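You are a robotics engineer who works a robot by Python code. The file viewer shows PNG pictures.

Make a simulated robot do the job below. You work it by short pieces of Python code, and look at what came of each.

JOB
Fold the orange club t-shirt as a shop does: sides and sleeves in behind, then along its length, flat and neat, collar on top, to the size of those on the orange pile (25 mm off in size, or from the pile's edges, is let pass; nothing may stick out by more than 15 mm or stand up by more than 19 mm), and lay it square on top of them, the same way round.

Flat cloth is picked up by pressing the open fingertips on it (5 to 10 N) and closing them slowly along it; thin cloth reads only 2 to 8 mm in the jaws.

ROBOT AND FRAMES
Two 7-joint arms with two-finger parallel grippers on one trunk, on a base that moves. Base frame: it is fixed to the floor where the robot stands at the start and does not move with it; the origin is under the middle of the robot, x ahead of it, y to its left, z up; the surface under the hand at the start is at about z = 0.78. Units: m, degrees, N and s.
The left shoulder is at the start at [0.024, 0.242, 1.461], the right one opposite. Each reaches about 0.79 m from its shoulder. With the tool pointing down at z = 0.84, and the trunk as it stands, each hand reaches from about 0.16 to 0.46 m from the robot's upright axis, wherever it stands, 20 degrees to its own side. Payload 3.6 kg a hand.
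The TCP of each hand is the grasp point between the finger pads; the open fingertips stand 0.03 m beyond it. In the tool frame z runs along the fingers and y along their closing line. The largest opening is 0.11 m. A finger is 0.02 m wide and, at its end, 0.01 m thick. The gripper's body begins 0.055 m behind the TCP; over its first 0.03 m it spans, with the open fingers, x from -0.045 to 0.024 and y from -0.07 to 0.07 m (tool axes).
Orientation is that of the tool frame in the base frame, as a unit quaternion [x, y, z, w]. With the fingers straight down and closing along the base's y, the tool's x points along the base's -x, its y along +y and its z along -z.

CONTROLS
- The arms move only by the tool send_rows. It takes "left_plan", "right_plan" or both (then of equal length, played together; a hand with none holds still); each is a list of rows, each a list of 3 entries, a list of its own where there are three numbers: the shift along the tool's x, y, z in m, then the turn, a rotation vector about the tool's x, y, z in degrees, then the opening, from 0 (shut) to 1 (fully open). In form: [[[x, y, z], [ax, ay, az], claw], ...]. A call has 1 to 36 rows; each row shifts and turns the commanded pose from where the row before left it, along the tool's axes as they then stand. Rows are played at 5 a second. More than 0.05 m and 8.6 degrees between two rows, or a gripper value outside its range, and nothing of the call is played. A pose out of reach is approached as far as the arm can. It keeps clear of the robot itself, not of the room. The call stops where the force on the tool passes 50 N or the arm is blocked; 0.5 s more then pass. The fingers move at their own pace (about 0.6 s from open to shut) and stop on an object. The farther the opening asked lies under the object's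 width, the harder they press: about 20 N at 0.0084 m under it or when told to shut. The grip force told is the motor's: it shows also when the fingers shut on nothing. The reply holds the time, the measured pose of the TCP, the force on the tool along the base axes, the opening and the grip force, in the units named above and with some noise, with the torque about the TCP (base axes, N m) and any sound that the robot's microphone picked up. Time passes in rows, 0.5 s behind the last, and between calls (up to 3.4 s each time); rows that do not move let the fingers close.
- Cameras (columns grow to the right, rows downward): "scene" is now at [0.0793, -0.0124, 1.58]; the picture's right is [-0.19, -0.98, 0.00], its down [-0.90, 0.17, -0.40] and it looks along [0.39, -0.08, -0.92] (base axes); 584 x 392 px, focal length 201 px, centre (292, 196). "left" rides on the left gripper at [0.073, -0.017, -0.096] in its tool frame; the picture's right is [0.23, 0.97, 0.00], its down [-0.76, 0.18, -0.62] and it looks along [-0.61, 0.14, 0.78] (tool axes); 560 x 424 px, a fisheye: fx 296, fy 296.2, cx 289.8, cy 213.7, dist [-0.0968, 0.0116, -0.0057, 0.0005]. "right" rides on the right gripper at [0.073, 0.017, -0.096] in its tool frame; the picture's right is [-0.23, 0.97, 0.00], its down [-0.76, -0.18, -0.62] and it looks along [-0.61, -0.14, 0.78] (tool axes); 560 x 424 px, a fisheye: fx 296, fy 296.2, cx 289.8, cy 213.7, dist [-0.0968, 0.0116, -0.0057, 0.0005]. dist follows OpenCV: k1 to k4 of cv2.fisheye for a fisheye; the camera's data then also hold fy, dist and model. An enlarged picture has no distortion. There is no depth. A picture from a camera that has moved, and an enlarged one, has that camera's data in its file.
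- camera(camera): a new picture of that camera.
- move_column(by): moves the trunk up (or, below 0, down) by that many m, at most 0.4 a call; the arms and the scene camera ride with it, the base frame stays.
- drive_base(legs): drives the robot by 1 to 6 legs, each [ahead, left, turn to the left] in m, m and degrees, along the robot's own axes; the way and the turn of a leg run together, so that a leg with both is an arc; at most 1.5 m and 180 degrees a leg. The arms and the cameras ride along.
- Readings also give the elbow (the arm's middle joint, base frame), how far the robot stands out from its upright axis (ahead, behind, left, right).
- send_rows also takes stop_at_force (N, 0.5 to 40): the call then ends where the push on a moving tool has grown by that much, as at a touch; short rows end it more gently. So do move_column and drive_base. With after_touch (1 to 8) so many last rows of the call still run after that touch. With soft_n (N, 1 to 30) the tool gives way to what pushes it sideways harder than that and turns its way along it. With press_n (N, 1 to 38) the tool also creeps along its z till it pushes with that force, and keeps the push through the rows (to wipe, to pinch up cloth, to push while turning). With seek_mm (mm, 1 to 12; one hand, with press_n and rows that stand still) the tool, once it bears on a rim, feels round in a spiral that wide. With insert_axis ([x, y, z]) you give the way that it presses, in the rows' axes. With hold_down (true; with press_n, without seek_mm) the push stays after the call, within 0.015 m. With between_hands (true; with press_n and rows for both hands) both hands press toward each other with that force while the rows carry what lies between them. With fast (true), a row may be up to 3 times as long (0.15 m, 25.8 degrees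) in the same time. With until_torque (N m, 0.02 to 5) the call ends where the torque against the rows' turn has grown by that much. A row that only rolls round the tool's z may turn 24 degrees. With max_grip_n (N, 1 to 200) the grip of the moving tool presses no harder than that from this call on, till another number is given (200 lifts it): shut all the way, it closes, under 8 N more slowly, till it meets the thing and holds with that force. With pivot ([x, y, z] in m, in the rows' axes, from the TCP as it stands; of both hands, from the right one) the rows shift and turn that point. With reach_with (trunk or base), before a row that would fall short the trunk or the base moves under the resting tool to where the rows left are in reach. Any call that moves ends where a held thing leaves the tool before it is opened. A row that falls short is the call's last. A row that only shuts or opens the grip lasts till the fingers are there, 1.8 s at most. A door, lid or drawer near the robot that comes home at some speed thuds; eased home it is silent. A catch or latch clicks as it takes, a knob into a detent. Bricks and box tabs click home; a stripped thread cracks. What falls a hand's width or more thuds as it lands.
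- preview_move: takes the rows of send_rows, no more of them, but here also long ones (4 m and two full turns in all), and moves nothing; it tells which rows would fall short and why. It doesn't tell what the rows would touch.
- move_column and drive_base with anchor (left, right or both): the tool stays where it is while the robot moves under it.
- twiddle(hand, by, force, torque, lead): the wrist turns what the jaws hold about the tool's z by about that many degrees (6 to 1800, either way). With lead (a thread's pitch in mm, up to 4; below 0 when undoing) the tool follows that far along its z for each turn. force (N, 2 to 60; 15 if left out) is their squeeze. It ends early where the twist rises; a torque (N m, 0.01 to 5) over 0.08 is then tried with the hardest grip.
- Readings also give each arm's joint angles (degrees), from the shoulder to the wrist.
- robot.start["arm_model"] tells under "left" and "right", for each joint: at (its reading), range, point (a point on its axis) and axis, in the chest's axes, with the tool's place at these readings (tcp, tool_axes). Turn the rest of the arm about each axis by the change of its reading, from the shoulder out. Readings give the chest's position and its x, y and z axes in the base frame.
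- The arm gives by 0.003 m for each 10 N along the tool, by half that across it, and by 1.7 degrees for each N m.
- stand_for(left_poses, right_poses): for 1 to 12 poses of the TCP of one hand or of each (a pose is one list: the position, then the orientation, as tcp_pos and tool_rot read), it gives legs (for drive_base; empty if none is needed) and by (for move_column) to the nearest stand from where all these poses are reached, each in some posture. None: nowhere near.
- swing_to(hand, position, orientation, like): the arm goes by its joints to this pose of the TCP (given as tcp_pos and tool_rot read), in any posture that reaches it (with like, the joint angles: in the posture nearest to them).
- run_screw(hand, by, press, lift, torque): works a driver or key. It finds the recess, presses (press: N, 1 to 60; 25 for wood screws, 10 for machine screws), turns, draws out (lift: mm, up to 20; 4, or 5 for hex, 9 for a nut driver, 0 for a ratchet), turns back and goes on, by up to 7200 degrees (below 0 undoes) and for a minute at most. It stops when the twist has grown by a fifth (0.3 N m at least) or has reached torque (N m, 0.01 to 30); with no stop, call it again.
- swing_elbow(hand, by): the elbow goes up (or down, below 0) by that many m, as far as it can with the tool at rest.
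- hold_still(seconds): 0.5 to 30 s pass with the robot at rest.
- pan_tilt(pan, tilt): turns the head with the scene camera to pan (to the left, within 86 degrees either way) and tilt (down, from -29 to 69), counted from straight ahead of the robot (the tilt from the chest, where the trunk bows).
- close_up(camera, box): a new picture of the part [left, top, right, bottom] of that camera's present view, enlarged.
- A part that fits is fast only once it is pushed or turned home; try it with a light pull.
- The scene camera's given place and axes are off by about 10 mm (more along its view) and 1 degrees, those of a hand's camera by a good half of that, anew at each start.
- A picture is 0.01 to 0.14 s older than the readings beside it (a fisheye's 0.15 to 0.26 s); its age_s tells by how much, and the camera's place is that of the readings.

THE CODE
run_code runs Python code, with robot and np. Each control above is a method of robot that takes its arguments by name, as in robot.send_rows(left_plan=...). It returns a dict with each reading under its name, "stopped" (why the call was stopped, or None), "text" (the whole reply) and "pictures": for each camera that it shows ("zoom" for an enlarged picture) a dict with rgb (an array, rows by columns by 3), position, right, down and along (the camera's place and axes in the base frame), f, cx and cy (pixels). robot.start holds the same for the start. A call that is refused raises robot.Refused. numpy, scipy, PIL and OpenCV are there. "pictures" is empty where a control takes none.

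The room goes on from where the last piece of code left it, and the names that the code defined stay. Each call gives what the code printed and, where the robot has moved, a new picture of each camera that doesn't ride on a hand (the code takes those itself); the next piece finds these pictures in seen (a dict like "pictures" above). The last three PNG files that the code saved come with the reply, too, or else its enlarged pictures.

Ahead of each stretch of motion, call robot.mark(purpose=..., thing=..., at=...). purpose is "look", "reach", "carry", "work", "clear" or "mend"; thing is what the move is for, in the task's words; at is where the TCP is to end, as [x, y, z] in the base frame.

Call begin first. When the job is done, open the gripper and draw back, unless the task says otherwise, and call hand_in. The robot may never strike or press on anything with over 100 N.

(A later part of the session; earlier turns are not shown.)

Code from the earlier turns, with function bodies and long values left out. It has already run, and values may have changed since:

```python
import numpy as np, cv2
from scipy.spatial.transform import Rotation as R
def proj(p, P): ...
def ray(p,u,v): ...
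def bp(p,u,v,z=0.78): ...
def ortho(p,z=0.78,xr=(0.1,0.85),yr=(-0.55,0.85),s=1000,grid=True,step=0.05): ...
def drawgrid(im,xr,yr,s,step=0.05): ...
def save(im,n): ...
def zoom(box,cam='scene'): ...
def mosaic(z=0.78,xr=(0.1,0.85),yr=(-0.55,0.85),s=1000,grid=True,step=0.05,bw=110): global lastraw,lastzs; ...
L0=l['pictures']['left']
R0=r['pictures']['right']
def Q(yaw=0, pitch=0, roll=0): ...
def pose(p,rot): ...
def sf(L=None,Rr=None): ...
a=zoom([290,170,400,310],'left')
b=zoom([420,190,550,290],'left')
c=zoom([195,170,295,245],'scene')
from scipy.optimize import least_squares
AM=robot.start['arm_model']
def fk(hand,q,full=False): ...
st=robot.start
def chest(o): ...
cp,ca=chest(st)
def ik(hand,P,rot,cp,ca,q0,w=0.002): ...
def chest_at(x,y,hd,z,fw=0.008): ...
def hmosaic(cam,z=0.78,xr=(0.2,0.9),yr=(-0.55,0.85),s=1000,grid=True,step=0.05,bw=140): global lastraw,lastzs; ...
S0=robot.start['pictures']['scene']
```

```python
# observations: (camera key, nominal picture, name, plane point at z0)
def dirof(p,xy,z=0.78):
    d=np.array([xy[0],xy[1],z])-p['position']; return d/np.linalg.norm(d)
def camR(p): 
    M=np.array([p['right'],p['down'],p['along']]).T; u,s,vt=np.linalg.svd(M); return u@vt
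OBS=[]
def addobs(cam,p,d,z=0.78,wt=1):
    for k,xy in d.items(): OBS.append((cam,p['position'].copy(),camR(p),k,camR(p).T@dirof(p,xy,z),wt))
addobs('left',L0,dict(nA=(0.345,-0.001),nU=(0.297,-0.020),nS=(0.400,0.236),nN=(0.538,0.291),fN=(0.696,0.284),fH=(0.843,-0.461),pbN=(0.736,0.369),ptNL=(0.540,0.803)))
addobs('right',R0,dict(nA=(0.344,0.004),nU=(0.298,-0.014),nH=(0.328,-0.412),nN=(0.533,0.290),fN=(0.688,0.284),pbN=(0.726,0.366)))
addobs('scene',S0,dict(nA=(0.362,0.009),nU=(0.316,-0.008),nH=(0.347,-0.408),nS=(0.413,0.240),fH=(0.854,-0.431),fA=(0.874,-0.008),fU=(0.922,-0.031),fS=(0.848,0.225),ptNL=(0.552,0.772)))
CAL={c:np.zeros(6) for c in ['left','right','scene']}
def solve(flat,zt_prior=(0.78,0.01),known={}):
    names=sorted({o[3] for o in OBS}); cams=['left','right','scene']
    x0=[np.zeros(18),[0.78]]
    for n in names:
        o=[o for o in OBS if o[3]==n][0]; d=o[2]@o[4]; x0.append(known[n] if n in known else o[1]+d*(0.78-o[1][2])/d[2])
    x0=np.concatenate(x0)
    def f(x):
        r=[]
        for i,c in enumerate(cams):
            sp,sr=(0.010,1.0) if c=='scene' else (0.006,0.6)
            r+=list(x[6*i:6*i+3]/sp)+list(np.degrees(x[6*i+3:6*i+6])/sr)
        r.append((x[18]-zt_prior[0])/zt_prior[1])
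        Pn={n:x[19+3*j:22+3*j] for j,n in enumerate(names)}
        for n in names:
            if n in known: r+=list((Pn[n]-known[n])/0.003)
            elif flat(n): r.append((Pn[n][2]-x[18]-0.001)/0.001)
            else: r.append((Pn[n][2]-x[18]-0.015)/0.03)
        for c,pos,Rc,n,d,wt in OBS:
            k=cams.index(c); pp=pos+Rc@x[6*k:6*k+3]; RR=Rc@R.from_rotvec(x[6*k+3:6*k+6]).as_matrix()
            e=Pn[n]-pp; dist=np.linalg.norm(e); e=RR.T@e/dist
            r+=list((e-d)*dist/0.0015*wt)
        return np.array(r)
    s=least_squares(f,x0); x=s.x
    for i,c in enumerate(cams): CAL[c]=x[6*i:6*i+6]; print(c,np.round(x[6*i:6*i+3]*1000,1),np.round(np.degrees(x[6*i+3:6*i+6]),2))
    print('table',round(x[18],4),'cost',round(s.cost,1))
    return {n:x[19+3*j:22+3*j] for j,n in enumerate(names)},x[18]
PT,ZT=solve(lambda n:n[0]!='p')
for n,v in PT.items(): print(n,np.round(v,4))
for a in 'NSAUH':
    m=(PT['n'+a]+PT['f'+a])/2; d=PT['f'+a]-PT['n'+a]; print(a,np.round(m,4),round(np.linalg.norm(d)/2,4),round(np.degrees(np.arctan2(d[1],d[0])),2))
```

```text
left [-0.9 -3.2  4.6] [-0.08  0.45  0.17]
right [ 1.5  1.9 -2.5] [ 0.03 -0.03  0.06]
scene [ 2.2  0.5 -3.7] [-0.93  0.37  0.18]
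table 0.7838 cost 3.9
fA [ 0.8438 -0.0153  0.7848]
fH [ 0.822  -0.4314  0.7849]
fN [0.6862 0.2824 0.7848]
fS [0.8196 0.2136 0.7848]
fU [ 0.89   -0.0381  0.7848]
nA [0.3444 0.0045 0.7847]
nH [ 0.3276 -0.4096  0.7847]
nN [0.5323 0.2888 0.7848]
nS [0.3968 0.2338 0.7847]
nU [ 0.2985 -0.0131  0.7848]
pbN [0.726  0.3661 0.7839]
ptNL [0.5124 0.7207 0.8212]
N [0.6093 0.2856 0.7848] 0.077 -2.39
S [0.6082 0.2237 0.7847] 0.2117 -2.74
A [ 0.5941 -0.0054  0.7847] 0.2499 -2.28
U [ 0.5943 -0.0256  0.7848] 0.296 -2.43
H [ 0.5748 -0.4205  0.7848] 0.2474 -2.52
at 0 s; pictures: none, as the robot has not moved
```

```python
def cal(p,cam):
    p=dict(p); Rc=camR(p); c=CAL[cam]; p['position']=p['position']+Rc@c[:3]
    RR=Rc@R.from_rotvec(c[3:]).as_matrix(); p['right'],p['down'],p['along']=RR.T; return p
USECAL=True
def cam(c): 
    p=robot.camera(camera=c)['pictures'][c]; return p
def top(c='scene',z=0.785,xr=(0.2,1.05),yr=(-0.55,0.85),s=1000,grid=True,step=0.05,bw=None,pics=None):
    xs=np.arange(xr[1],xr[0],-1/s); ys=np.arange(yr[1],yr[0],-1/s)
    X,Y=np.meshgrid(xs,ys,indexing='ij'); P=np.stack([X,Y,np.full_like(X,z)],-1)
    if pics is None:
        full=cam(c); H0,W0=full['rgb'].shape[:2]; pics=[full]
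        bw=bw or (110 if c=='scene' else 140); bh=bw*392/584 if c=='scene' else bw
        uv=proj(cal(full,c),P[::5,::5])
        for u in np.linspace(0,W0-bw,int(np.ceil(W0/bw*1.15))):
            for v in np.linspace(0,H0-bh,int(np.ceil(H0/bh*1.15))):
                if not ((uv[...,0]>u)&(uv[...,0]<u+bw)&(uv[...,1]>v)&(uv[...,1]<v+bh)).any(): continue
                try: pics.append(zoom([int(u),int(v),int(u+bw),int(v+bh)],c))
                except robot.Refused as e: continue
    acc=np.zeros(X.shape+(3,)); w=np.zeros(X.shape)
    for i,q in enumerate(pics):
        m=proj(cal(q,c),P).astype(np.float32); H,W=q['rgb'].shape[:2]
        ww=np.clip(np.minimum(np.minimum(m[...,0],W-1-m[...,0]),np.minimum(m[...,1],H-1-m[...,1])),0,40)
        if i==0 and len(pics)>1 and W*H in (584*392,560*424) and q['f']<300: ww=ww*1e-4
        acc+=cv2.remap(q['rgb'],m[...,0],m[...,1],cv2.INTER_LINEAR)*ww[...,None]; w+=ww
    im=(acc/np.maximum(w,1e-9)[...,None]).astype(np.uint8)
    global lastzs,lastraw; lastzs=pics; lastraw=im
    return drawgrid(im,xr,yr,s,step) if grid else im
def show(o):
    global ST
    if 'left_tcp_pos' in o: ST=o
    print('stopped:',o['stopped'])
    for k in o:
        if k not in('pictures','text','stopped','arm_model','chest axes') and 'torque' not in k: print(' ',k,np.round(o[k],4).tolist() if not isinstance(o[k],str) else o[k],end=';')
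    print()
    extra=[ln for ln in o['text'].split('\n') if ln.split(':')[0] not in o]
    if extra: print('TEXT:',extra)
ST=robot.start
robot.mark(purpose='reach',thing='near edge of the orange t-shirt',at=[0.27,0.125,0.81])
o=robot.drive_base(legs=[[-0.07,-0.13,0]]); show(o)
save(top(),'m.png'); S1=lastzs
```

```text
stopped: None
  clock 2.5;  left_tcp_pos [0.323, 0.0039, 1.0258];  left_tool_rot [-0.004, 1.0, -0.003, 0.003];  left_contact_force [0.2, -0.3, 0.0];  left_gripper_width 0.11;  left_finger_force 0.2;  left_joint angles [13.5, -1.7, -18.2, 93.5, 52.5, -134.3, 68.9];  left_elbow [0.051, 0.093, 1.164];  right_tcp_pos [0.3145, -0.3503, 0.9943];  right_tool_rot [-0.002, 1.0, -0.002, 0.004];  right_contact_force [0.1, -0.1, 0.2];  right_gripper_width 0.11;  right_finger_force 0.0;  right_joint angles [31.5, 37.7, -59.1, 94.2, 75.4, -98.4, 77.0];  right_elbow [0.1041, -0.5428, 1.2439];  trunk travel left (down, up) [-0.574, 0.189];  robot x, y, heading [-0.0691, -0.13, 0.2];  stands out [0.45, 0.33, 0.3, 0.49];  chest position [-0.0638, -0.1293, 1.461];  head pan, tilt [-10.8, 66.3];
at 3 s; pictures: scene, m.png
```

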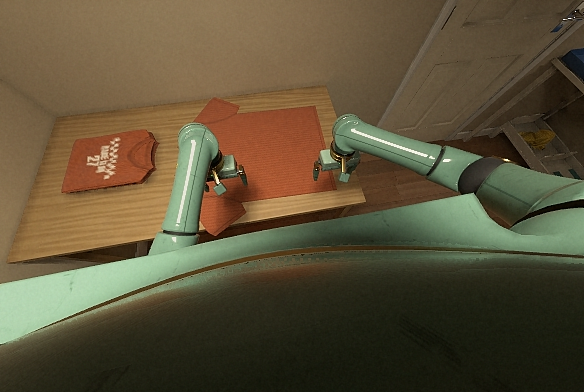

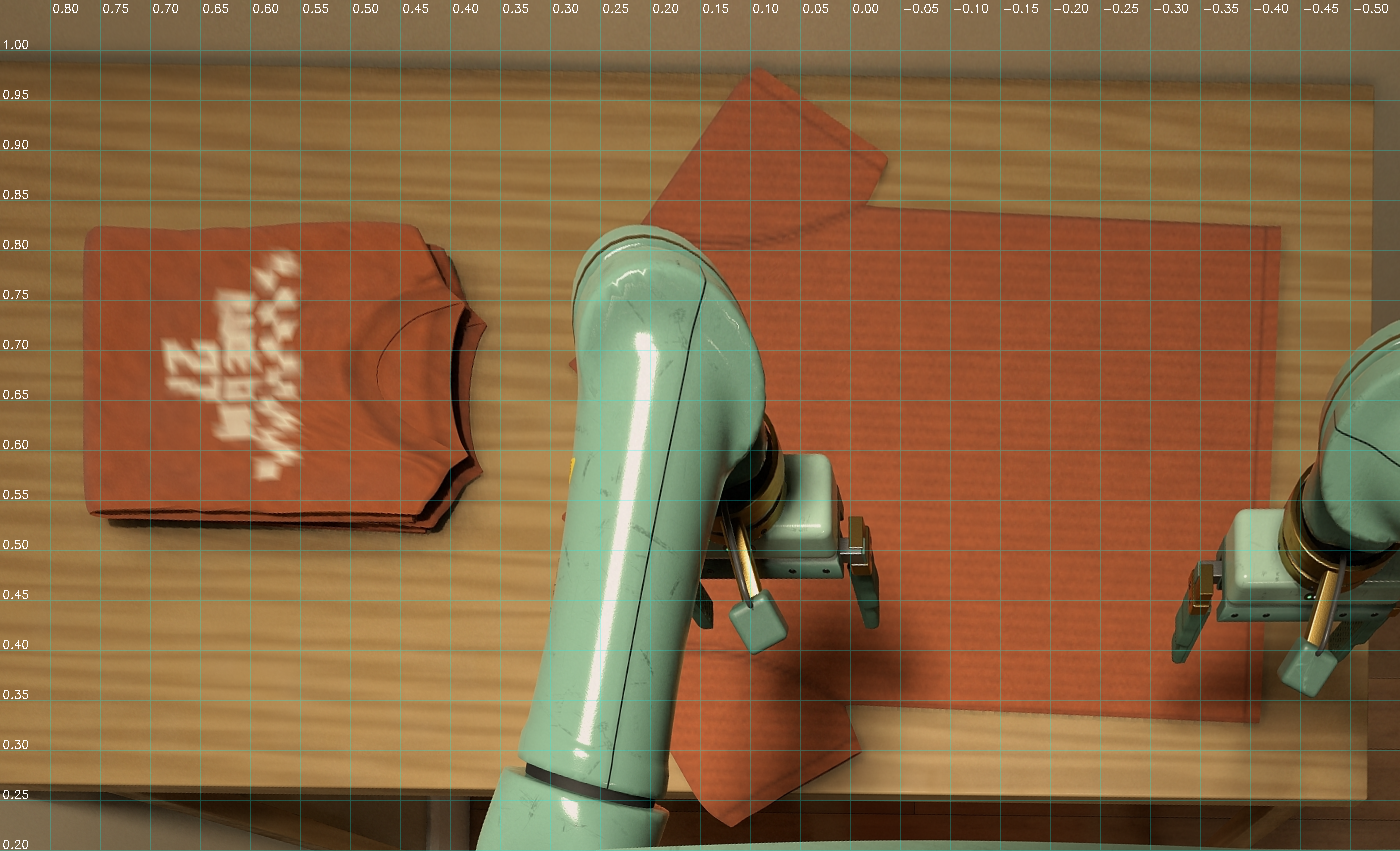

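```python
def QL(yaw=0,lean=0,side=0):
    # lean>0: fingers point to +x ; side>0: fingers point to +y
    return R.from_euler('x',side,degrees=True)*R.from_euler('y',-lean,degrees=True)*Q(yaw)
def tcp_of(tip,rot): return np.array(tip,float)-0.03*rot.as_matrix()[:,2]
def chk(hand,path,cp,ca,q=None,verbose=True):
    q=np.array(ST[hand+'_joint angles'],float) if q is None else q
    for tip,rot in path:
        q,e,er=ik(hand,tcp_of(tip,rot),rot,cp,ca,q,w=0.02)
        pts=fk(hand,q,True)[2]
        if verbose: print(hand,np.round(tip,3),np.round(q),'err',round(e,1),round(er,1),'elbow',np.round(cp+ca@pts[3],2),'ext',round(np.linalg.norm(pts[5]-pts[1]),3))
    return q
for zc in [1.31,1.24]:
    cp_,ca_=chest_at(-0.069,-0.13,0,zc)
    print('chest',zc)
    chk('left',[([0.28,0.05,0.84],QL(-30,20)),([0.24,0.1,0.82],QL(-70,55)),([0.21,0.12,0.785],QL(-90,85)),([0.25,0.12,0.785],QL(-90,85)),([0.16,0.12,0.80],QL(-90,55)),([0.07,0.12,0.805],QL(-90,25)),([0.13,0.12,0.92],QL(-90,20)),([0.27,0.12,0.98],QL(-90,10)),([0.41,0.12,0.92],QL(-90,0)),([0.49,0.12,0.80],QL(-90,0))],cp_,ca_)
    chk('right',[([0.33,-0.37,0.83],QL(45,0)),([0.357,-0.395,0.785],QL(90,0)),([0.19,-0.395,0.80],QL(90,0)),([0.27,-0.395,0.87],QL(90,-10)),([0.35,-0.395,0.80],QL(90,-30))],cp_,ca_)
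save(top('left',xr=(0.17,0.42),yr=(-0.08,0.27),s=3000,step=0.02),'l.png'); lz1=lastzs
save(top('scene',xr=(0.17,0.42),yr=(-0.08,0.27),s=3000,step=0.02),'m.png')
save(top('right',xr=(0.2,0.5),yr=(-0.55,-0.2),s=3000,step=0.02),'r.png'); rz1=lastzs
```

```text
chest 1.31
left [0.28 0.05 0.84] [  -1.   24.  -33.  117.   39. -103.   41.] err 0.0 0.0 elbow [-0.02  0.23  1.02] ext 0.366
left [0.24 0.1  0.82] [ -6.  49. -64. 114. -28. -68.  46.] err 0.0 0.0 elbow [-0.05  0.33  1.08] ext 0.378
left [0.21  0.12  0.785] [ -5.  37. -76.  77. -66. -91.  77.] err 0.0 0.0 elbow [-0.06  0.28  1.04] ext 0.507
left [0.25  0.12  0.785] [ -0.  36. -76.  75. -65. -86.  76.] err 0.0 0.0 elbow [-0.03  0.27  1.04] ext 0.511
left [0.16 0.12 0.8 ] [ -3.  54. -83. 112. -35. -80.  47.] err 0.0 0.0 elbow [-0.05  0.35  1.1 ] ext 0.385
left [0.07  0.12  0.805] [ -0.  62. -86. 130.   0. -81.  30.] err 0.0 0.0 elbow [-0.04  0.38  1.14] ext 0.306
left [0.13 0.12 0.92] [ 38.  69. -99. 142.  38. -86.  24.] err 42.5 2.6 elbow [0.04 0.39 1.2 ] ext 0.251
left [0.27 0.12 0.98] [ 64.  64. -86. 132.  88. -96.  10.] err 0.0 0.0 elbow [0.11 0.38 1.24] ext 0.296
left [0.41 0.12 0.92] [ 64.  41. -81.  85. 100. -95. -17.] err 0.0 0.0 elbow [0.19 0.3  1.2 ] ext 0.483
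left [0.49 0.12 0.8 ] [ 60.   6. -79.  12.  97. -73. -64.] err 1.6 0.4 elbow [0.23 0.12 1.16] ext 0.603
right [ 0.33 -0.37  0.83] [ 35.  40. -61.  94.  80. -98.  30.] err 0.0 0.0 elbow [ 0.12 -0.55  1.11] ext 0.454
right [ 0.357 -0.395  0.785] [ 37.  37. -63.  78.  77. -87. -28.] err 0.0 0.0 elbow [ 0.13 -0.54  1.11] ext 0.503
right [ 0.19  -0.395  0.8  ] [ 20.  56. -67. 115.  65. -86.  -6.] err 0.0 0.0 elbow [ 0.04 -0.62  1.13] ext 0.372
right [ 0.27  -0.395  0.87 ] [  39.   50.  -66.  104.   97. -106.   -7.] err 0.0 0.0 elbow [ 0.11 -0.59  1.15] ext 0.416
right [ 0.35  -0.395  0.8  ] [  51.   15.  -64.   29.  103. -115.  -40.] err 0.1 0.0 elbow [ 0.21 -0.43  1.13] ext 0.595
chest 1.24
left [0.28 0.05 0.84] [  -0.   20.  -27.  127.   51. -125.   47.] err 0.0 0.0 elbow [-0.02  0.21  0.94] ext 0.319
left [0.24 0.1  0.82] [ -6.  55. -61. 129. -18. -77.  41.] err 0.0 0.0 elbow [-0.05  0.35  1.04] ext 0.311
left [0.21  0.12  0.785] [ -6.  47. -76.  98. -62. -91.  66.] err 0.0 0.0 elbow [-0.06  0.32  1.01] ext 0.437
left [0.25  0.12  0.785] [ -1.  46. -75.  97. -60. -87.  64.] err 0.0 0.0 elbow [-0.04  0.32  1.  ] ext 0.442
left [0.16 0.12 0.8 ] [ -5.  61. -80. 128. -30. -85.  41.] err 0.0 0.0 elbow [-0.05  0.37  1.07] ext 0.315
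left [0.07  0.12  0.805] [  1.  68. -88. 142.   2. -89.  32.] err 13.1 1.4 elbow [-0.04  0.39  1.1 ] ext 0.251
left [0.13 0.12 0.92] [  67.   71. -104.  142.   77.  -86.   12.] err 73.0 15.3 elbow [0.08 0.4  1.18] ext 0.251
left [0.27 0.12 0.98] [ 86.  65. -96. 137. 103. -98.  13.] err 0.0 0.0 elbow [0.11 0.38 1.23] ext 0.277
left [0.41 0.12 0.92] [ 79.  44. -92.  91. 111. -96. -13.] err 0.0 0.0 elbow [0.2  0.31 1.19] ext 0.462
left [0.49 0.12 0.8 ] [ 68.  23. -90.  46. 105. -82. -42.] err 0.0 0.0 elbow [0.23 0.21 1.13] ext 0.575
right [ 0.33 -0.37  0.83] [  39.   44.  -58.  104.   91. -110.   40.] err 0.0 0.0 elbow [ 0.12 -0.57  1.06] ext 0.417
right [ 0.357 -0.395  0.785] [  38.   42.  -58.   91.   85. -101.  -19.] err 0.0 0.0 elbow [ 0.13 -0.56  1.05] ext 0.463
right [ 0.19  -0.395  0.8  ] [ 23.  61. -62. 127.  76. -97.   1.] err 0.0 0.0 elbow [ 0.04 -0.63  1.09] ext 0.321
right [ 0.27  -0.395  0.87 ] [  46.   54.  -64.  112.  110. -116.    2.] err 0.0 0.0 elbow [ 0.11 -0.61  1.11] ext 0.383
right [ 0.35  -0.395  0.8  ] [  53.   26.  -65.   54.  119. -130.  -19.] err 0.0 0.0 elbow [ 0.2  -0.49  1.07] ext 0.561
at 3 s; pictures: l.png, m.png, r.png
```

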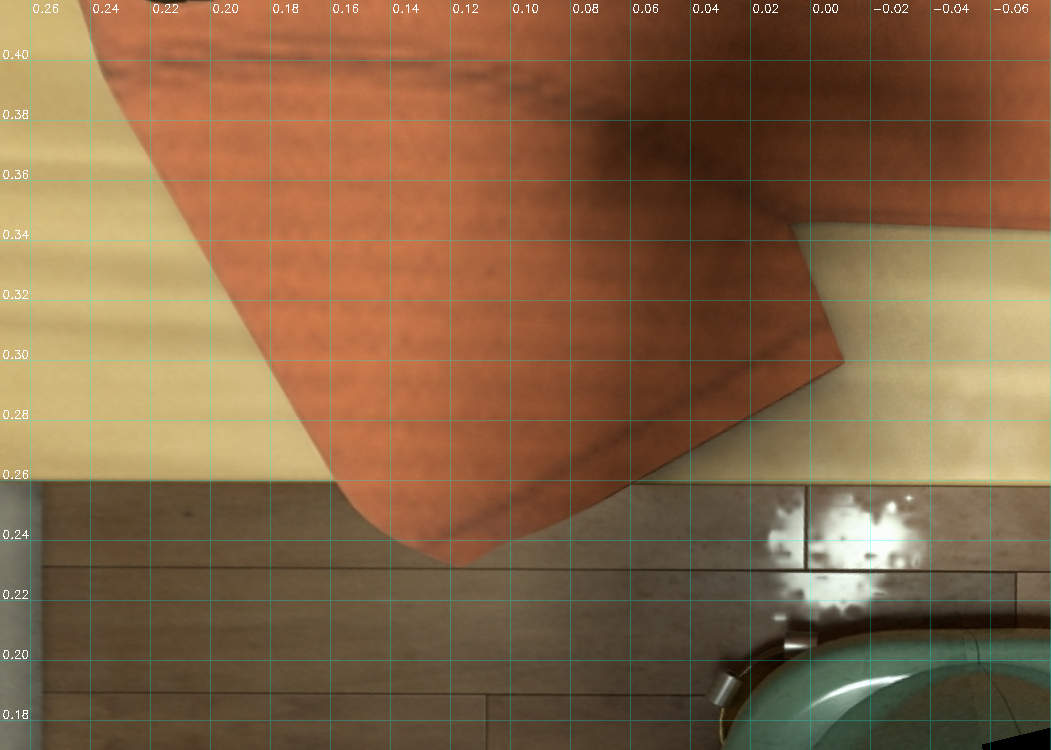

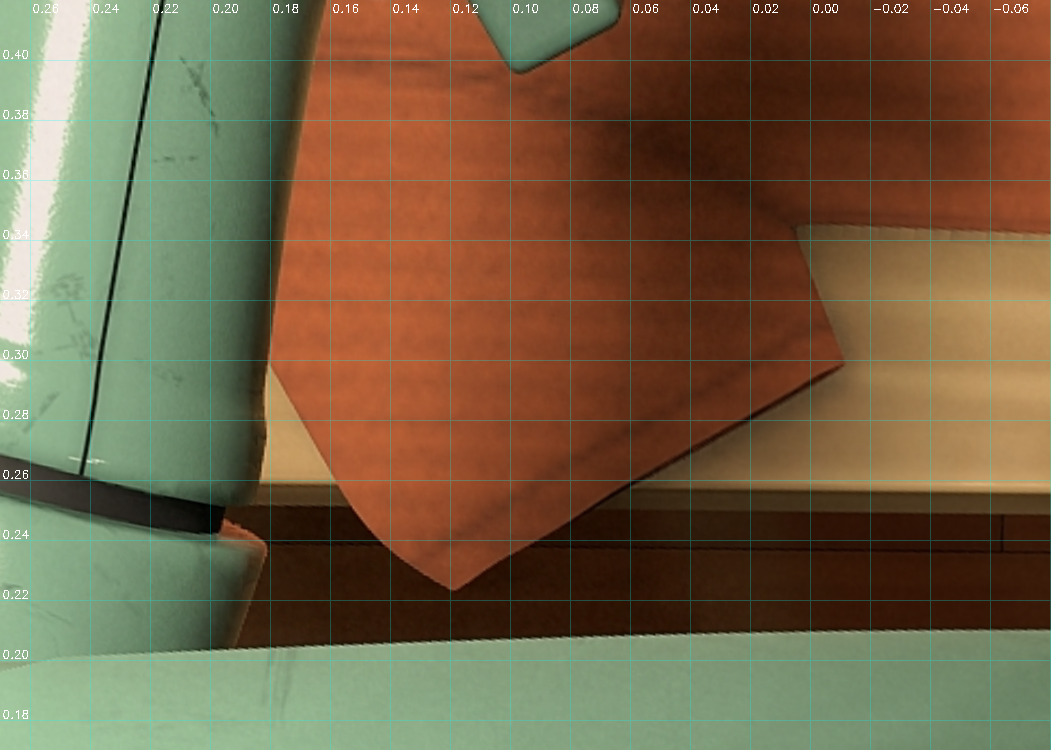

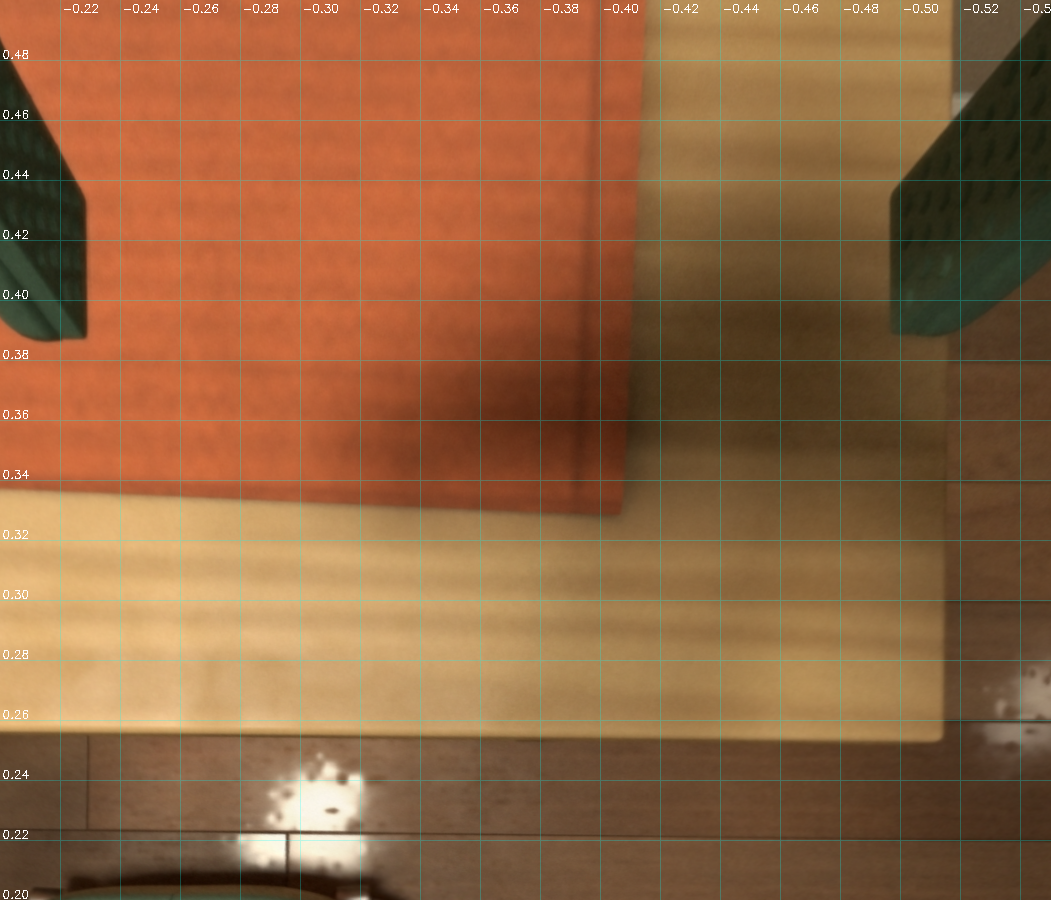

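```python
from scipy.interpolate import PchipInterpolator, CubicSpline
from scipy.spatial.transform import Slerp, RotationSpline
def cur(h): return np.array(ST[h+'_tcp_pos'],float), R.from_quat(ST[h+'_tool_rot']), float(ST[h+'_gripper_width'])
def curtip(h):
    p,r_,w=cur(h); return p+0.03*r_.as_matrix()[:,2]
GW={'left':0.11,'right':0.11}   # last commanded opening
def traj(h,wps,n,ts=None,ease=0.5,start=None):
    """wps: list of (tip, rot, opening m); returns list of (tcp,rot,opening) for n rows"""
    p0,r0,_=cur(h); t0=p0+0.03*r0.as_matrix()[:,2]; w0=GW[h]
    if start is not None: t0,r0,w0=start
    T=np.array([t0]+[w[0] for w in wps],float); Rs=[r0]+[w[1] for w in wps]; W=[w0]+[w[2] for w in wps]
    if ts is None:
        d=[max(np.linalg.norm(T[i+1]-T[i])/0.05,np.degrees((Rs[i].inv()*Rs[i+1]).magnitude())/8.6,0.05) for i in range(len(wps))]
        ts=np.cumsum(d)/np.sum(d)
    ts=np.r_[0,ts]
    s=np.linspace(0,1,n+1)[1:]; s=np.clip(s-ease*np.sin(2*np.pi*s)/(2*np.pi),0,1)
    Pp=PchipInterpolator(ts,T)(s); Rr=Slerp(ts,R.concatenate(Rs))(s); Ww=np.interp(s,ts,W)
    return [(tcp_of(Pp[i],Rr[i]),Rr[i],Ww[i]) for i in range(n)]
def rows_of(h,tr,start=None):
    p,r_,_=cur(h) if start is None else start; out=[]
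    for P,Rn,w in tr:
        sh=r_.inv().apply(P-p); tn=np.degrees((r_.inv()*Rn).as_rotvec())
        out.append([[float(x) for x in sh],[float(x) for x in tn],float(np.clip(w/0.11,0,1))]); p,r_=P,Rn
    return out
def plans(L=None,Rt=None):
    kw={}
    if L is not None: kw['left_plan']=rows_of('left',L)
    if Rt is not None: kw['right_plan']=rows_of('right',Rt)
    for k,v in kw.items(): print(k,len(v),'max step',round(max(np.linalg.norm(r[0]) for r in v),4),round(max(np.linalg.norm(r[1]) for r in v),2))
    return kw
def prev(L=None,Rt=None):
    o=robot.preview_move(**plans(L,Rt)); print(o['text']); return o
def go(L=None,Rt=None,**k):
    o=robot.send_rows(**plans(L,Rt),**k)
    if L is not None: GW['left']=L[-1][2]
    if Rt is not None: GW['right']=Rt[-1][2]
    show(o); print('tips',np.round(curtip('left'),4),np.round(curtip('right'),4)); return o
o=robot.move_column(by=-0.14); show(o)
TL=traj('left',[([0.255,0.07,0.86],QL(-45,30),0.09),([0.205,0.115,0.825],QL(-80,65),0.075),([0.20,0.126,0.779],QL(-90,88),0.07)],21,ease=0.35)
TR=traj('right',[([0.345,-0.38,0.826],QL(60,0),0.06),([0.360,-0.393,0.805],QL(87.6,0),0.045)],21,ease=0.35)
prev(TL,TR)
```

```text
stopped: None
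  clock 4.8;  left_tcp_pos [0.322, 0.0028, 0.8867];  left_tool_rot [-0.003, 1.0, -0.002, 0.004];  left_contact_force [0.0, -0.3, -0.4];  left_gripper_width 0.11;  left_finger_force 0.1;  left_joint angles [13.0, -2.1, -17.8, 97.5, 52.6, -136.6, 70.0];  left_elbow [0.0509, 0.091, 1.018];  right_tcp_pos [0.3139, -0.3511, 0.8553];  right_tool_rot [-0.001, 1.0, -0.002, 0.005];  right_contact_force [0.1, 0.1, 0.0];  right_gripper_width 0.11;  right_finger_force 0.1;  right_joint angles [33.1, 39.8, -60.3, 98.0, 75.2, -98.3, 79.5];  right_elbow [0.112, -0.5517, 1.1051];  trunk travel left (down, up) [-0.434, 0.329];  robot x, y, heading [-0.0689, -0.1298, 0.2];  stands out [0.44, 0.33, 0.3, 0.5];  chest position [-0.0494, -0.1302, 1.3207];  head pan, tilt [-10.8, 66.3];
left_plan 21 max step 0.0164 8.21
right_plan 21 max step 0.0044 5.62
every row is in reach
at 5 s; pictures: scene
```

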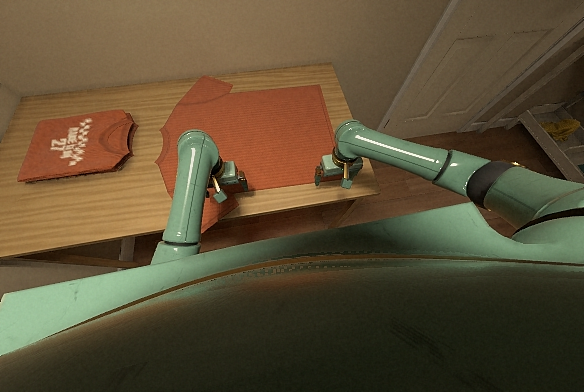

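```python
print(np.round(ST['chest axes'],3))
for P,Rn,w in TL[::2]:
    A=Rn.as_matrix(); print([np.round(P+0.03*A[:,2]+s*(w/2+0.005)*A[:,1],3).tolist() for s in(-1,1)])
_=top(); S2=lastzs
robot.mark(purpose='reach',thing='near sleeve and hem corner of the orange t-shirt',at=[0.224,0.126,0.786])
o=go(TL,TR)
save(cam('left')['rgb'],'l.png'); save(cam('right')['rgb'],'r.png')
```

```text
[[ 0.998  0.003 -0.054]
 [-0.003  1.    -0.   ]
 [ 0.054  0.     0.998]]
[[0.314, -0.051, 0.857], [0.32, 0.068, 0.858]]
[[0.295, -0.036, 0.855], [0.315, 0.077, 0.862]]
[[0.274, -0.018, 0.853], [0.309, 0.087, 0.866]]
[[0.251, 0.005, 0.848], [0.3, 0.096, 0.871]]
[[0.227, 0.031, 0.843], [0.287, 0.104, 0.877]]
[[0.208, 0.058, 0.83], [0.267, 0.112, 0.882]]
[[0.193, 0.083, 0.811], [0.244, 0.119, 0.877]]
[[0.187, 0.102, 0.793], [0.227, 0.122, 0.867]]
[[0.19, 0.114, 0.776], [0.216, 0.124, 0.854]]
[[0.194, 0.121, 0.757], [0.207, 0.126, 0.837]]
[[0.199, 0.126, 0.739], [0.201, 0.126, 0.819]]
left_plan 21 max step 0.0164 8.21
right_plan 21 max step 0.0044 5.62
stopped: None
  clock 9.6;  left_tcp_pos [0.1701, 0.1263, 0.7801];  left_tool_rot [0.508, 0.51, 0.491, 0.49];  left_contact_force [-1.3, 3.8, -3.9];  left_gripper_width 0.069;  left_finger_force 0.2;  left_joint angles [-11.0, 30.1, -60.3, 66.9, -84.2, -86.8, 84.3];  left_elbow [-0.0859, 0.2458, 1.042];  right_tcp_pos [0.3603, -0.3929, 0.8334];  right_tool_rot [-0.692, 0.722, 0.0, 0.0];  right_contact_force [0.4, -0.1, 0.0];  right_gripper_width 0.046;  right_finger_force 0.1;  right_joint angles [39.8, 39.4, -64.4, 82.8, 77.8, -87.8, -22.1];  right_elbow [0.1361, -0.5489, 1.121];  left joints allow a turn about the tool's z of [260.0, -80.0];  right joints allow a turn about the tool's z of [200.0, -150.0];  trunk travel left (down, up) [-0.434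, 0.329];  robot x, y, heading [-0.0689, -0.1298, 0.2];  stands out [0.48, 0.33, 0.46, 0.5];  chest position [-0.0491, -0.1302, 1.3209];  head pan, tilt [-10.8, 66.3];
tips [0.2001 0.1264 0.779 ] [ 0.3603 -0.3929  0.8034]
at 10 s; pictures: scene, l.png, r.png
```

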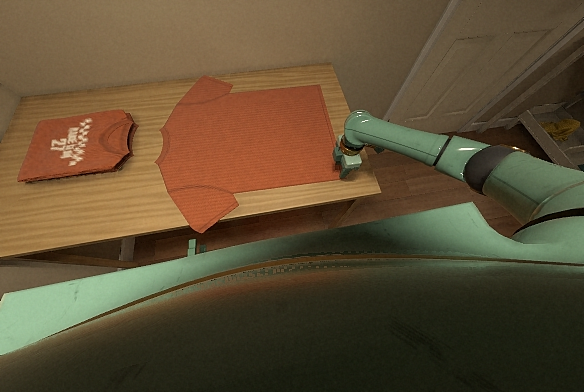

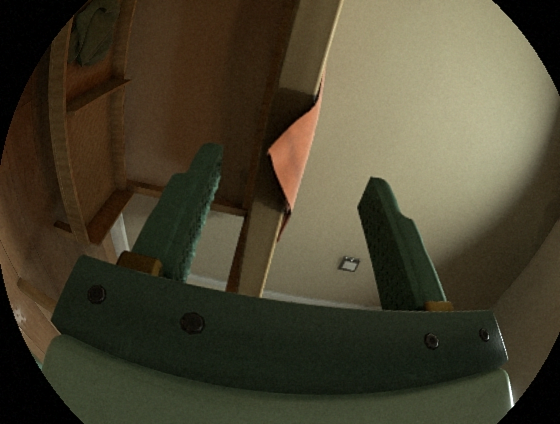

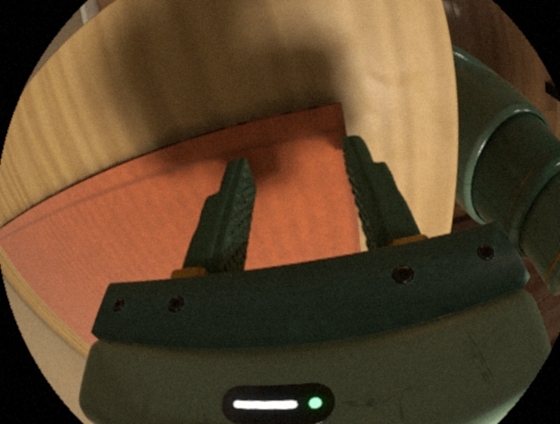

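```python
save(top(),'m.png'); S3=lastzs
def overlay(c,pts,box=None,lines=()):
    p=cam(c) if box is None else zoom(box,c)
    pc=cal(p,c); im=p['rgb'].copy()
    for P in pts:
        u,v=proj(pc,P); cv2.circle(im,(int(u),int(v)),3,(0,255,255),1)
    for a,b in lines:
        uv=proj(pc,np.linspace(a,b,30)); cv2.polylines(im,[uv.astype(np.int32)],False,(0,255,255),1)
    return im,pc
def fingerpts(h):
    p,r_,w=cur(h); A=r_.as_matrix()
    return [p+0.03*A[:,2]+s*w/2*A[:,1]+t*0.01*A[:,0] for s in(-1,1) for t in(-1,1)]
im,pcl=overlay('left',fingerpts('left')+[[0.2297,0.126,0.761]],[180,60,400,280],lines=[([0.259,0.25,0.784],[0.257,-0.1,0.784])]); save(im,'l.png')
fp=fingerpts('right')
im,pcr=overlay('right',fp+[[p[0],p[1],0.785] for p in fp]+[[0.3276,-0.4085,0.785]],[200,60,400,260]); save(im,'r.png')
```

```text
at 10 s; pictures: m.png, l.png, r.png
```

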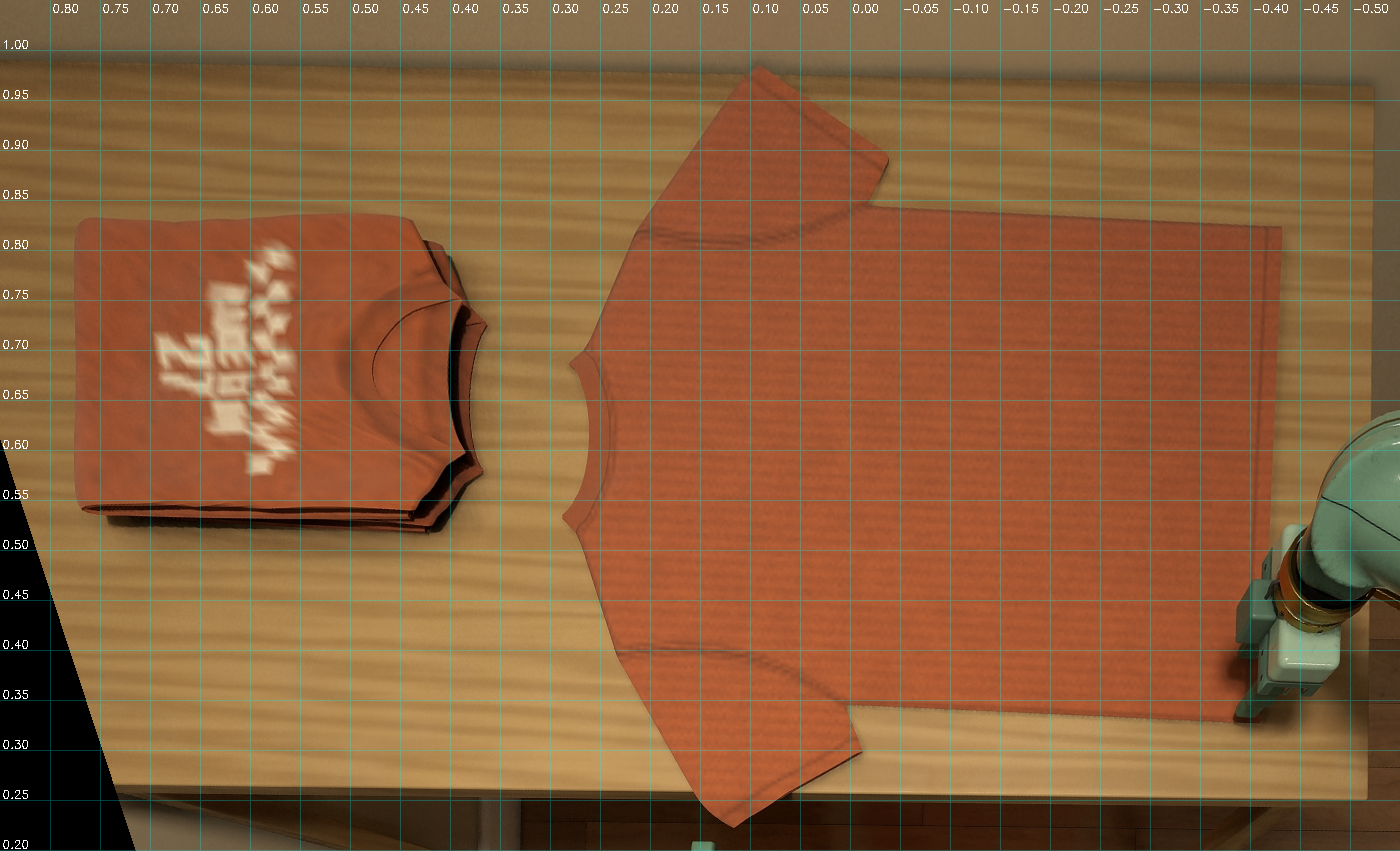

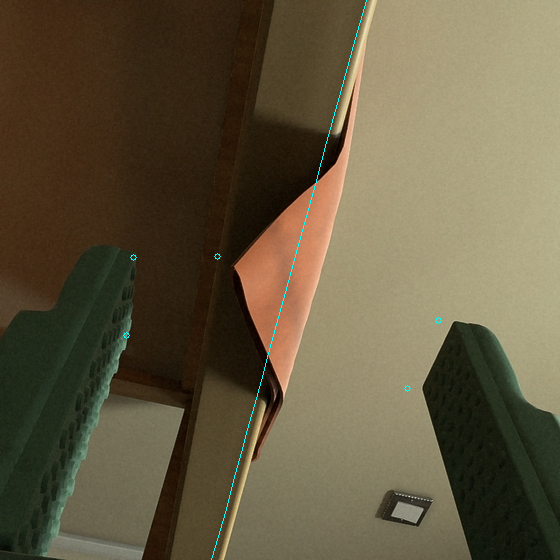

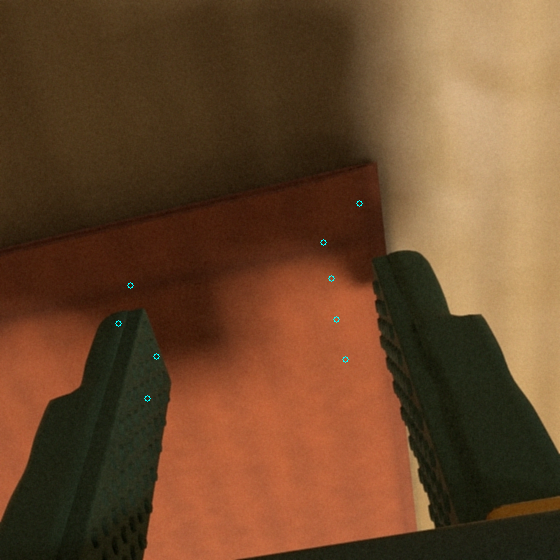

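```python
def addpix(c,p,d,wt=1):
    for k,uv in d.items(): OBS.append((c,p['position'].copy(),camR(p),k,camR(p).T@ray(p,*uv),wt))
def addtop(c,pics,d,z=0.785,wt=1):
    # points read off a calibrated top view
    p=pics[0]; pc=cal(p,c)
    for k,xy in d.items(): OBS.append((c,p['position'].copy(),camR(p),k,camR(pc).T@dirof(pc,xy,z),wt))
pl=zoom([180,60,400,280],'left'); pr=zoom([200,60,400,260],'right')
fl=fingerpts('left'); fr=fingerpts('right')   # order: (-y,-x),(-y,+x),(+y,-x),(+y,+x)
KN={'kl1':fl[1],'kl2':fl[2],'kl3':fl[3],'kr0':fr[0],'kr1':fr[1],'kr3':fr[3]}
ims=[top('scene',xr=(0.48,0.88),yr=(0.33,0.81),s=1400,step=0.02,pics=S) for S in (S1,S3)]
save(np.hstack(ims),'m.png')
a=zoom([170,120,250,200],'left'); b=zoom([330,160,410,240],'left'); c=zoom([200,140,280,220],'right'); d=zoom([320,120,400,200],'right')
FZ=[a,b,c,d]
def bright(im,g=0.5): return (255*(im/255.)**g).astype(np.uint8)
save(bright(np.vstack([np.hstack([a['rgb'],b['rgb']]),np.hstack([c['rgb'],d['rgb']])])),'f.png'); print(a['rgb'].shape)
```

```text
(560, 560, 3)
at 10 s; pictures: m.png, f.png
```

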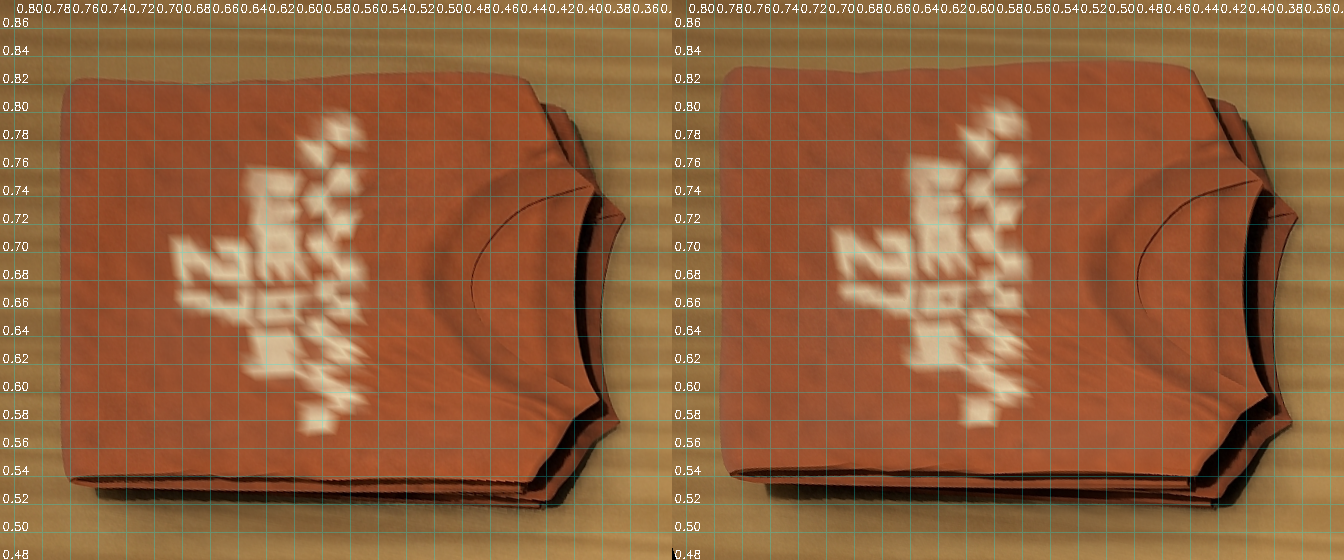

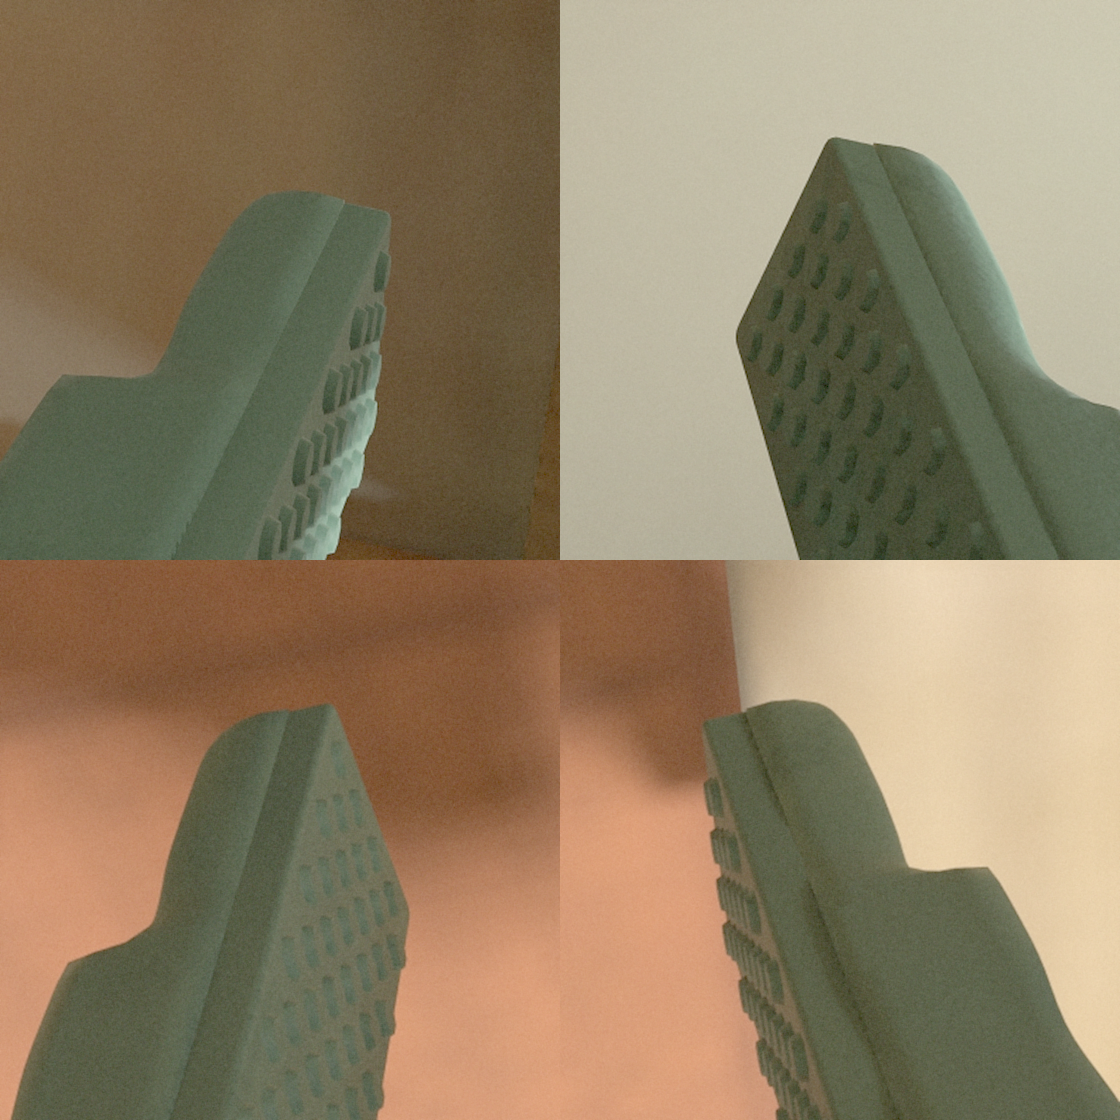

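```python
addtop('scene',S1,dict(pfN=(0.7457,0.3857),pnN=(0.595,0.3814),pfS=(0.8229,0.4329),pnS=(0.535,0.4343),ptNL=(0.5364,0.760),ptFL=(0.8214,0.760),pbN=(0.7243,0.3629),pbn=(0.5786,0.3671),nH=(0.328,-0.408),fH=(0.823,-0.431),nU=(0.299,-0.011),nA=(0.345,0.005),fA=(0.844,-0.015),fU=(0.891,-0.038)))
addtop('scene',S3,dict(pfN=(0.7514,0.3886),pnN=(0.5986,0.3843),pfS=(0.830,0.4379),pnS=(0.5393,0.4386),ptNL=(0.5414,0.7693),ptFL=(0.830,0.7693),pbN=(0.7243,0.3621),pbn=(0.5779,0.3664),fH=(0.823,-0.432),nU=(0.299,-0.012),nA=(0.345,0.004),fA=(0.844,-0.015),fU=(0.891,-0.039),nN=(0.533,0.288),fN=(0.686,0.281),nS=(0.397,0.234),fS=(0.818,0.214)))
addtop('left',lz1,dict(nU=(0.2997,-0.0117),nA=(0.3455,0.0065)))
addtop('right',rz1,dict(nH=(0.3283,-0.407)))
addpix('left',FZ[0],dict(kl1=(391,210)),3); addpix('left',FZ[1],dict(kl3=(271,136),kl2=(175,335)),3)
addpix('right',FZ[2],dict(kr1=(333,142),kr0=(410,350)),3); addpix('right',FZ[3],dict(kr3=(142,160)),3)
addpix('right',pr,dict(nH=(376,162)),0.5)
addtop('right',[R0],{})
OBS.append(('right',R0['position'].copy(),camR(R0),'pfN',camR(R0).T@dirof(R0,(0.760,0.413)),0.7))
OBS.append(('left',L0['position'].copy(),camR(L0),'pfN',camR(L0).T@dirof(L0,(0.769,0.396)),0.7))
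OBS.append(('right',R0['position'].copy(),camR(R0),'pnN',camR(R0).T@dirof(R0,(0.597,0.408)),0.7))
import inspect
def solve(flat,zt_prior=(0.78,0.01),known={}):
    names=sorted({o[3] for o in OBS}); cams=['left','right','scene']
    x0=[np.zeros(18),[0.78]]
    for n in names:
        o=[o for o in OBS if o[3]==n][0]; d=o[2]@o[4]; x0.append(known[n] if n in known else o[1]+d*(0.78-o[1][2])/d[2])
    x0=np.concatenate(x0)
    def f(x):
        r=[]
        for i,c in enumerate(cams):
            sp,sr=(0.010,1.0) if c=='scene' else (0.006,0.6)
            r+=list(x[6*i:6*i+3]/sp)+list(np.degrees(x[6*i+3:6*i+6])/sr)
        r.append((x[18]-zt_prior[0])/zt_prior[1])
        Pn={n:x[19+3*j:22+3*j] for j,n in enumerate(names)}
        for n in names:
            if n in known: r+=list((Pn[n]-known[n])/0.0007)
            elif flat(n): r.append((Pn[n][2]-x[18]-0.002)/0.001)
            else: r.append((Pn[n][2]-x[18]-0.015)/0.03)
        for c,pos,Rc,n,d,wt in OBS:
            k=cams.index(c); pp=pos+Rc@x[6*k:6*k+3]; RR=Rc@R.from_rotvec(x[6*k+3:6*k+6]).as_matrix()
            e=Pn[n]-pp; dist=np.linalg.norm(e); e=RR.T@e/dist
            r+=list((e-d)*dist/0.0015*wt)
        return np.array(r)
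    s=least_squares(f,x0); x=s.x
    for i,c in enumerate(cams): CAL[c]=x[6*i:6*i+6]; print(c,np.round(x[6*i:6*i+3]*1000,1),np.round(np.degrees(x[6*i+3:6*i+6]),2))
    print('table',round(x[18],4),'cost',round(s.cost,1))
    return {n:x[19+3*j:22+3*j] for j,n in enumerate(names)},x[18]
PT,ZT=solve(lambda n:n[0]!='p',known=KN)
for n,v in PT.items(): print(n,np.round(v,4))
for a in 'NSAUH':
    m=(PT['n'+a]+PT['f'+a])/2; d=PT['f'+a]-PT['n'+a]; print(a,np.round(m,4),round(np.linalg.norm(d)/2,4),round(np.degrees(np.arctan2(d[1],d[0])),2))
def tri(obs):
    A=np.zeros((3,3)); b=np.zeros(3)
    for pos,d in obs:
        M=np.eye(3)-np.outer(d,d); A+=M; b+=M@pos
    X=np.linalg.solve(A,b); return X,[round(np.linalg.norm(np.cross(X-pos,d))*1000,1) for pos,d in obs]
plc=cal(pl,'left'); sc=cal(S3[0],'scene')
print('tip',tri([(plc['position'],ray(plc,233,267)),(sc['position'],dirof(sc,(0.223,0.117),0.785))]))
prc=cal(pr,'right'); print('hem corner by right cam',[np.round(bp(prc,376,162,z),4) for z in (0.78,0.785,0.79)])
for uv in [(372,0),(262,400),(217,560)]:
    d=ray(plc,*uv); print('edge',[np.round(plc['position']+d*(x-plc['position'][0])/d[0],4) for x in (0.259,)])
```

```text
left [-2.5 -2.9  8.3] [0.07 0.12 0.05]
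right [-5.6  6.6  3. ] [0.78 0.31 0.19]
scene [ 3.1  0.5 -1.1] [-0.82  0.52  0.14]
table 0.7818 cost 16.7
fA [ 0.8455 -0.0187  0.7839]
fH [ 0.8246 -0.4355  0.7843]
fN [0.6864 0.2769 0.7838]
fS [0.8198 0.2099 0.7838]
fU [ 0.8924 -0.042   0.7839]
kl1 [0.1987 0.1364 0.7438]
kl2 [0.2015 0.1167 0.8136]
kl3 [0.2012 0.1363 0.8135]
kr0 [ 0.3836 -0.3843  0.8031]
kr1 [ 0.3829 -0.4036  0.8035]
kr3 [ 0.3362 -0.4017  0.8036]
nA [0.3466 0.0014 0.7835]
nH [ 0.3297 -0.4126  0.7839]
nN [0.5335 0.2839 0.784 ]
nS [0.3984 0.2298 0.7838]
nU [ 0.3007 -0.0157  0.7836]
pbN [0.7246 0.3583 0.7839]
pbn [0.5802 0.3632 0.7822]
pfN [0.7313 0.3694 0.8017]
pfS [0.7945 0.4076 0.8125]
pnN [0.5799 0.3624 0.8052]
pnS [0.5196 0.4112 0.809 ]
ptFL [0.7884 0.7168 0.8165]
ptNL [0.5174 0.7206 0.8132]
N [0.6099 0.2804 0.7839] 0.0765 -2.61
S [0.6091 0.2199 0.7838] 0.2109 -2.7
A [ 0.5961 -0.0087  0.7837] 0.2497 -2.3
U [ 0.5965 -0.0289  0.7837] 0.2962 -2.54
H [ 0.5772 -0.424   0.7841] 0.2477 -2.65
tip (array([0.22868033, 0.12436888, 0.7637898 ]), [np.float64(1.1), np.float64(1.1)])
hem corner by right cam [array([ 0.3298, -0.4118,  0.78  ]), array([ 0.3303, -0.4134,  0.785 ]), array([ 0.3308, -0.415 ,  0.79  ])]
edge [array([0.259 , 0.1856, 0.783 ])]
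edge [array([0.259 , 0.059 , 0.7834])]
edge [array([ 0.259 , -0.0376,  0.7833])]
at 10 s; pictures: none, as the robot has not moved
```

```python
robot.mark(purpose='reach',thing='near sleeve tip and hem corner of the orange t-shirt',at=[0.2235,0.124,0.787])
rl=QL(-90,88); rr=QL(87.6,0)
TL=traj('left',[([0.2535,0.124,0.783],rl,0.07)],5)
TL+=traj('left',[([0.2535,0.124,0.786],rl,0.0)],7,ease=0,start=(np.array([0.2535,0.124,0.783]),rl,0.07))
TR=traj('right',[([0.361,-0.396,0.7895],rr,0.045)],12)
o=go(TL,TR)
save(bright(zoom([150,40,430,320],'left')['rgb'],0.7),'l.png'); save(bright(zoom([180,60,420,300],'right')['rgb'],0.7),'r.png')
```

```text
left_plan 12 max step 0.0157 0.06
right_plan 12 max step 0.0018 0.0
stopped: None
  clock 13.1;  left_tcp_pos [0.2236, 0.1242, 0.7869];  left_tool_rot [0.51, 0.504, 0.493, 0.493];  left_contact_force [-1.1, 4.3, -2.7];  left_gripper_width 0.0025;  left_finger_force 20.2;  left_joint angles [-5.3, 30.2, -60.3, 67.4, -83.8, -80.8, 80.5];  left_elbow [-0.058, 0.246, 1.039];  right_tcp_pos [0.36, -0.3954, 0.8205];  right_tool_rot [-0.692, 0.722, 0.0, 0.0];  right_contact_force [0.1, 0.1, 0.3];  right_gripper_width 0.046;  right_finger_force 0.0;  right_joint angles [39.0, 38.4, -64.5, 80.2, 76.5, -85.6, -24.2];  right_elbow [0.1352, -0.5448, 1.1159];  left joints allow a turn about the tool's z of [250.0, -90.0];  right joints allow a turn about the tool's z of [200.0, -150.0];  trunk travel left (down, up) [-0.434, 0.329];  robot x, y, heading [-0.0689, -0.1298, 0.2];  stands out [0.48, 0.33, 0.46, 0.49];  chest position [-0.0492, -0.1304, 1.3209];  head pan, tilt [-10.8, 66.3];
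tips [0.2536 0.124  0.7861] [ 0.36   -0.3954  0.7905]
at 13 s; pictures: scene, l.png, r.png
```

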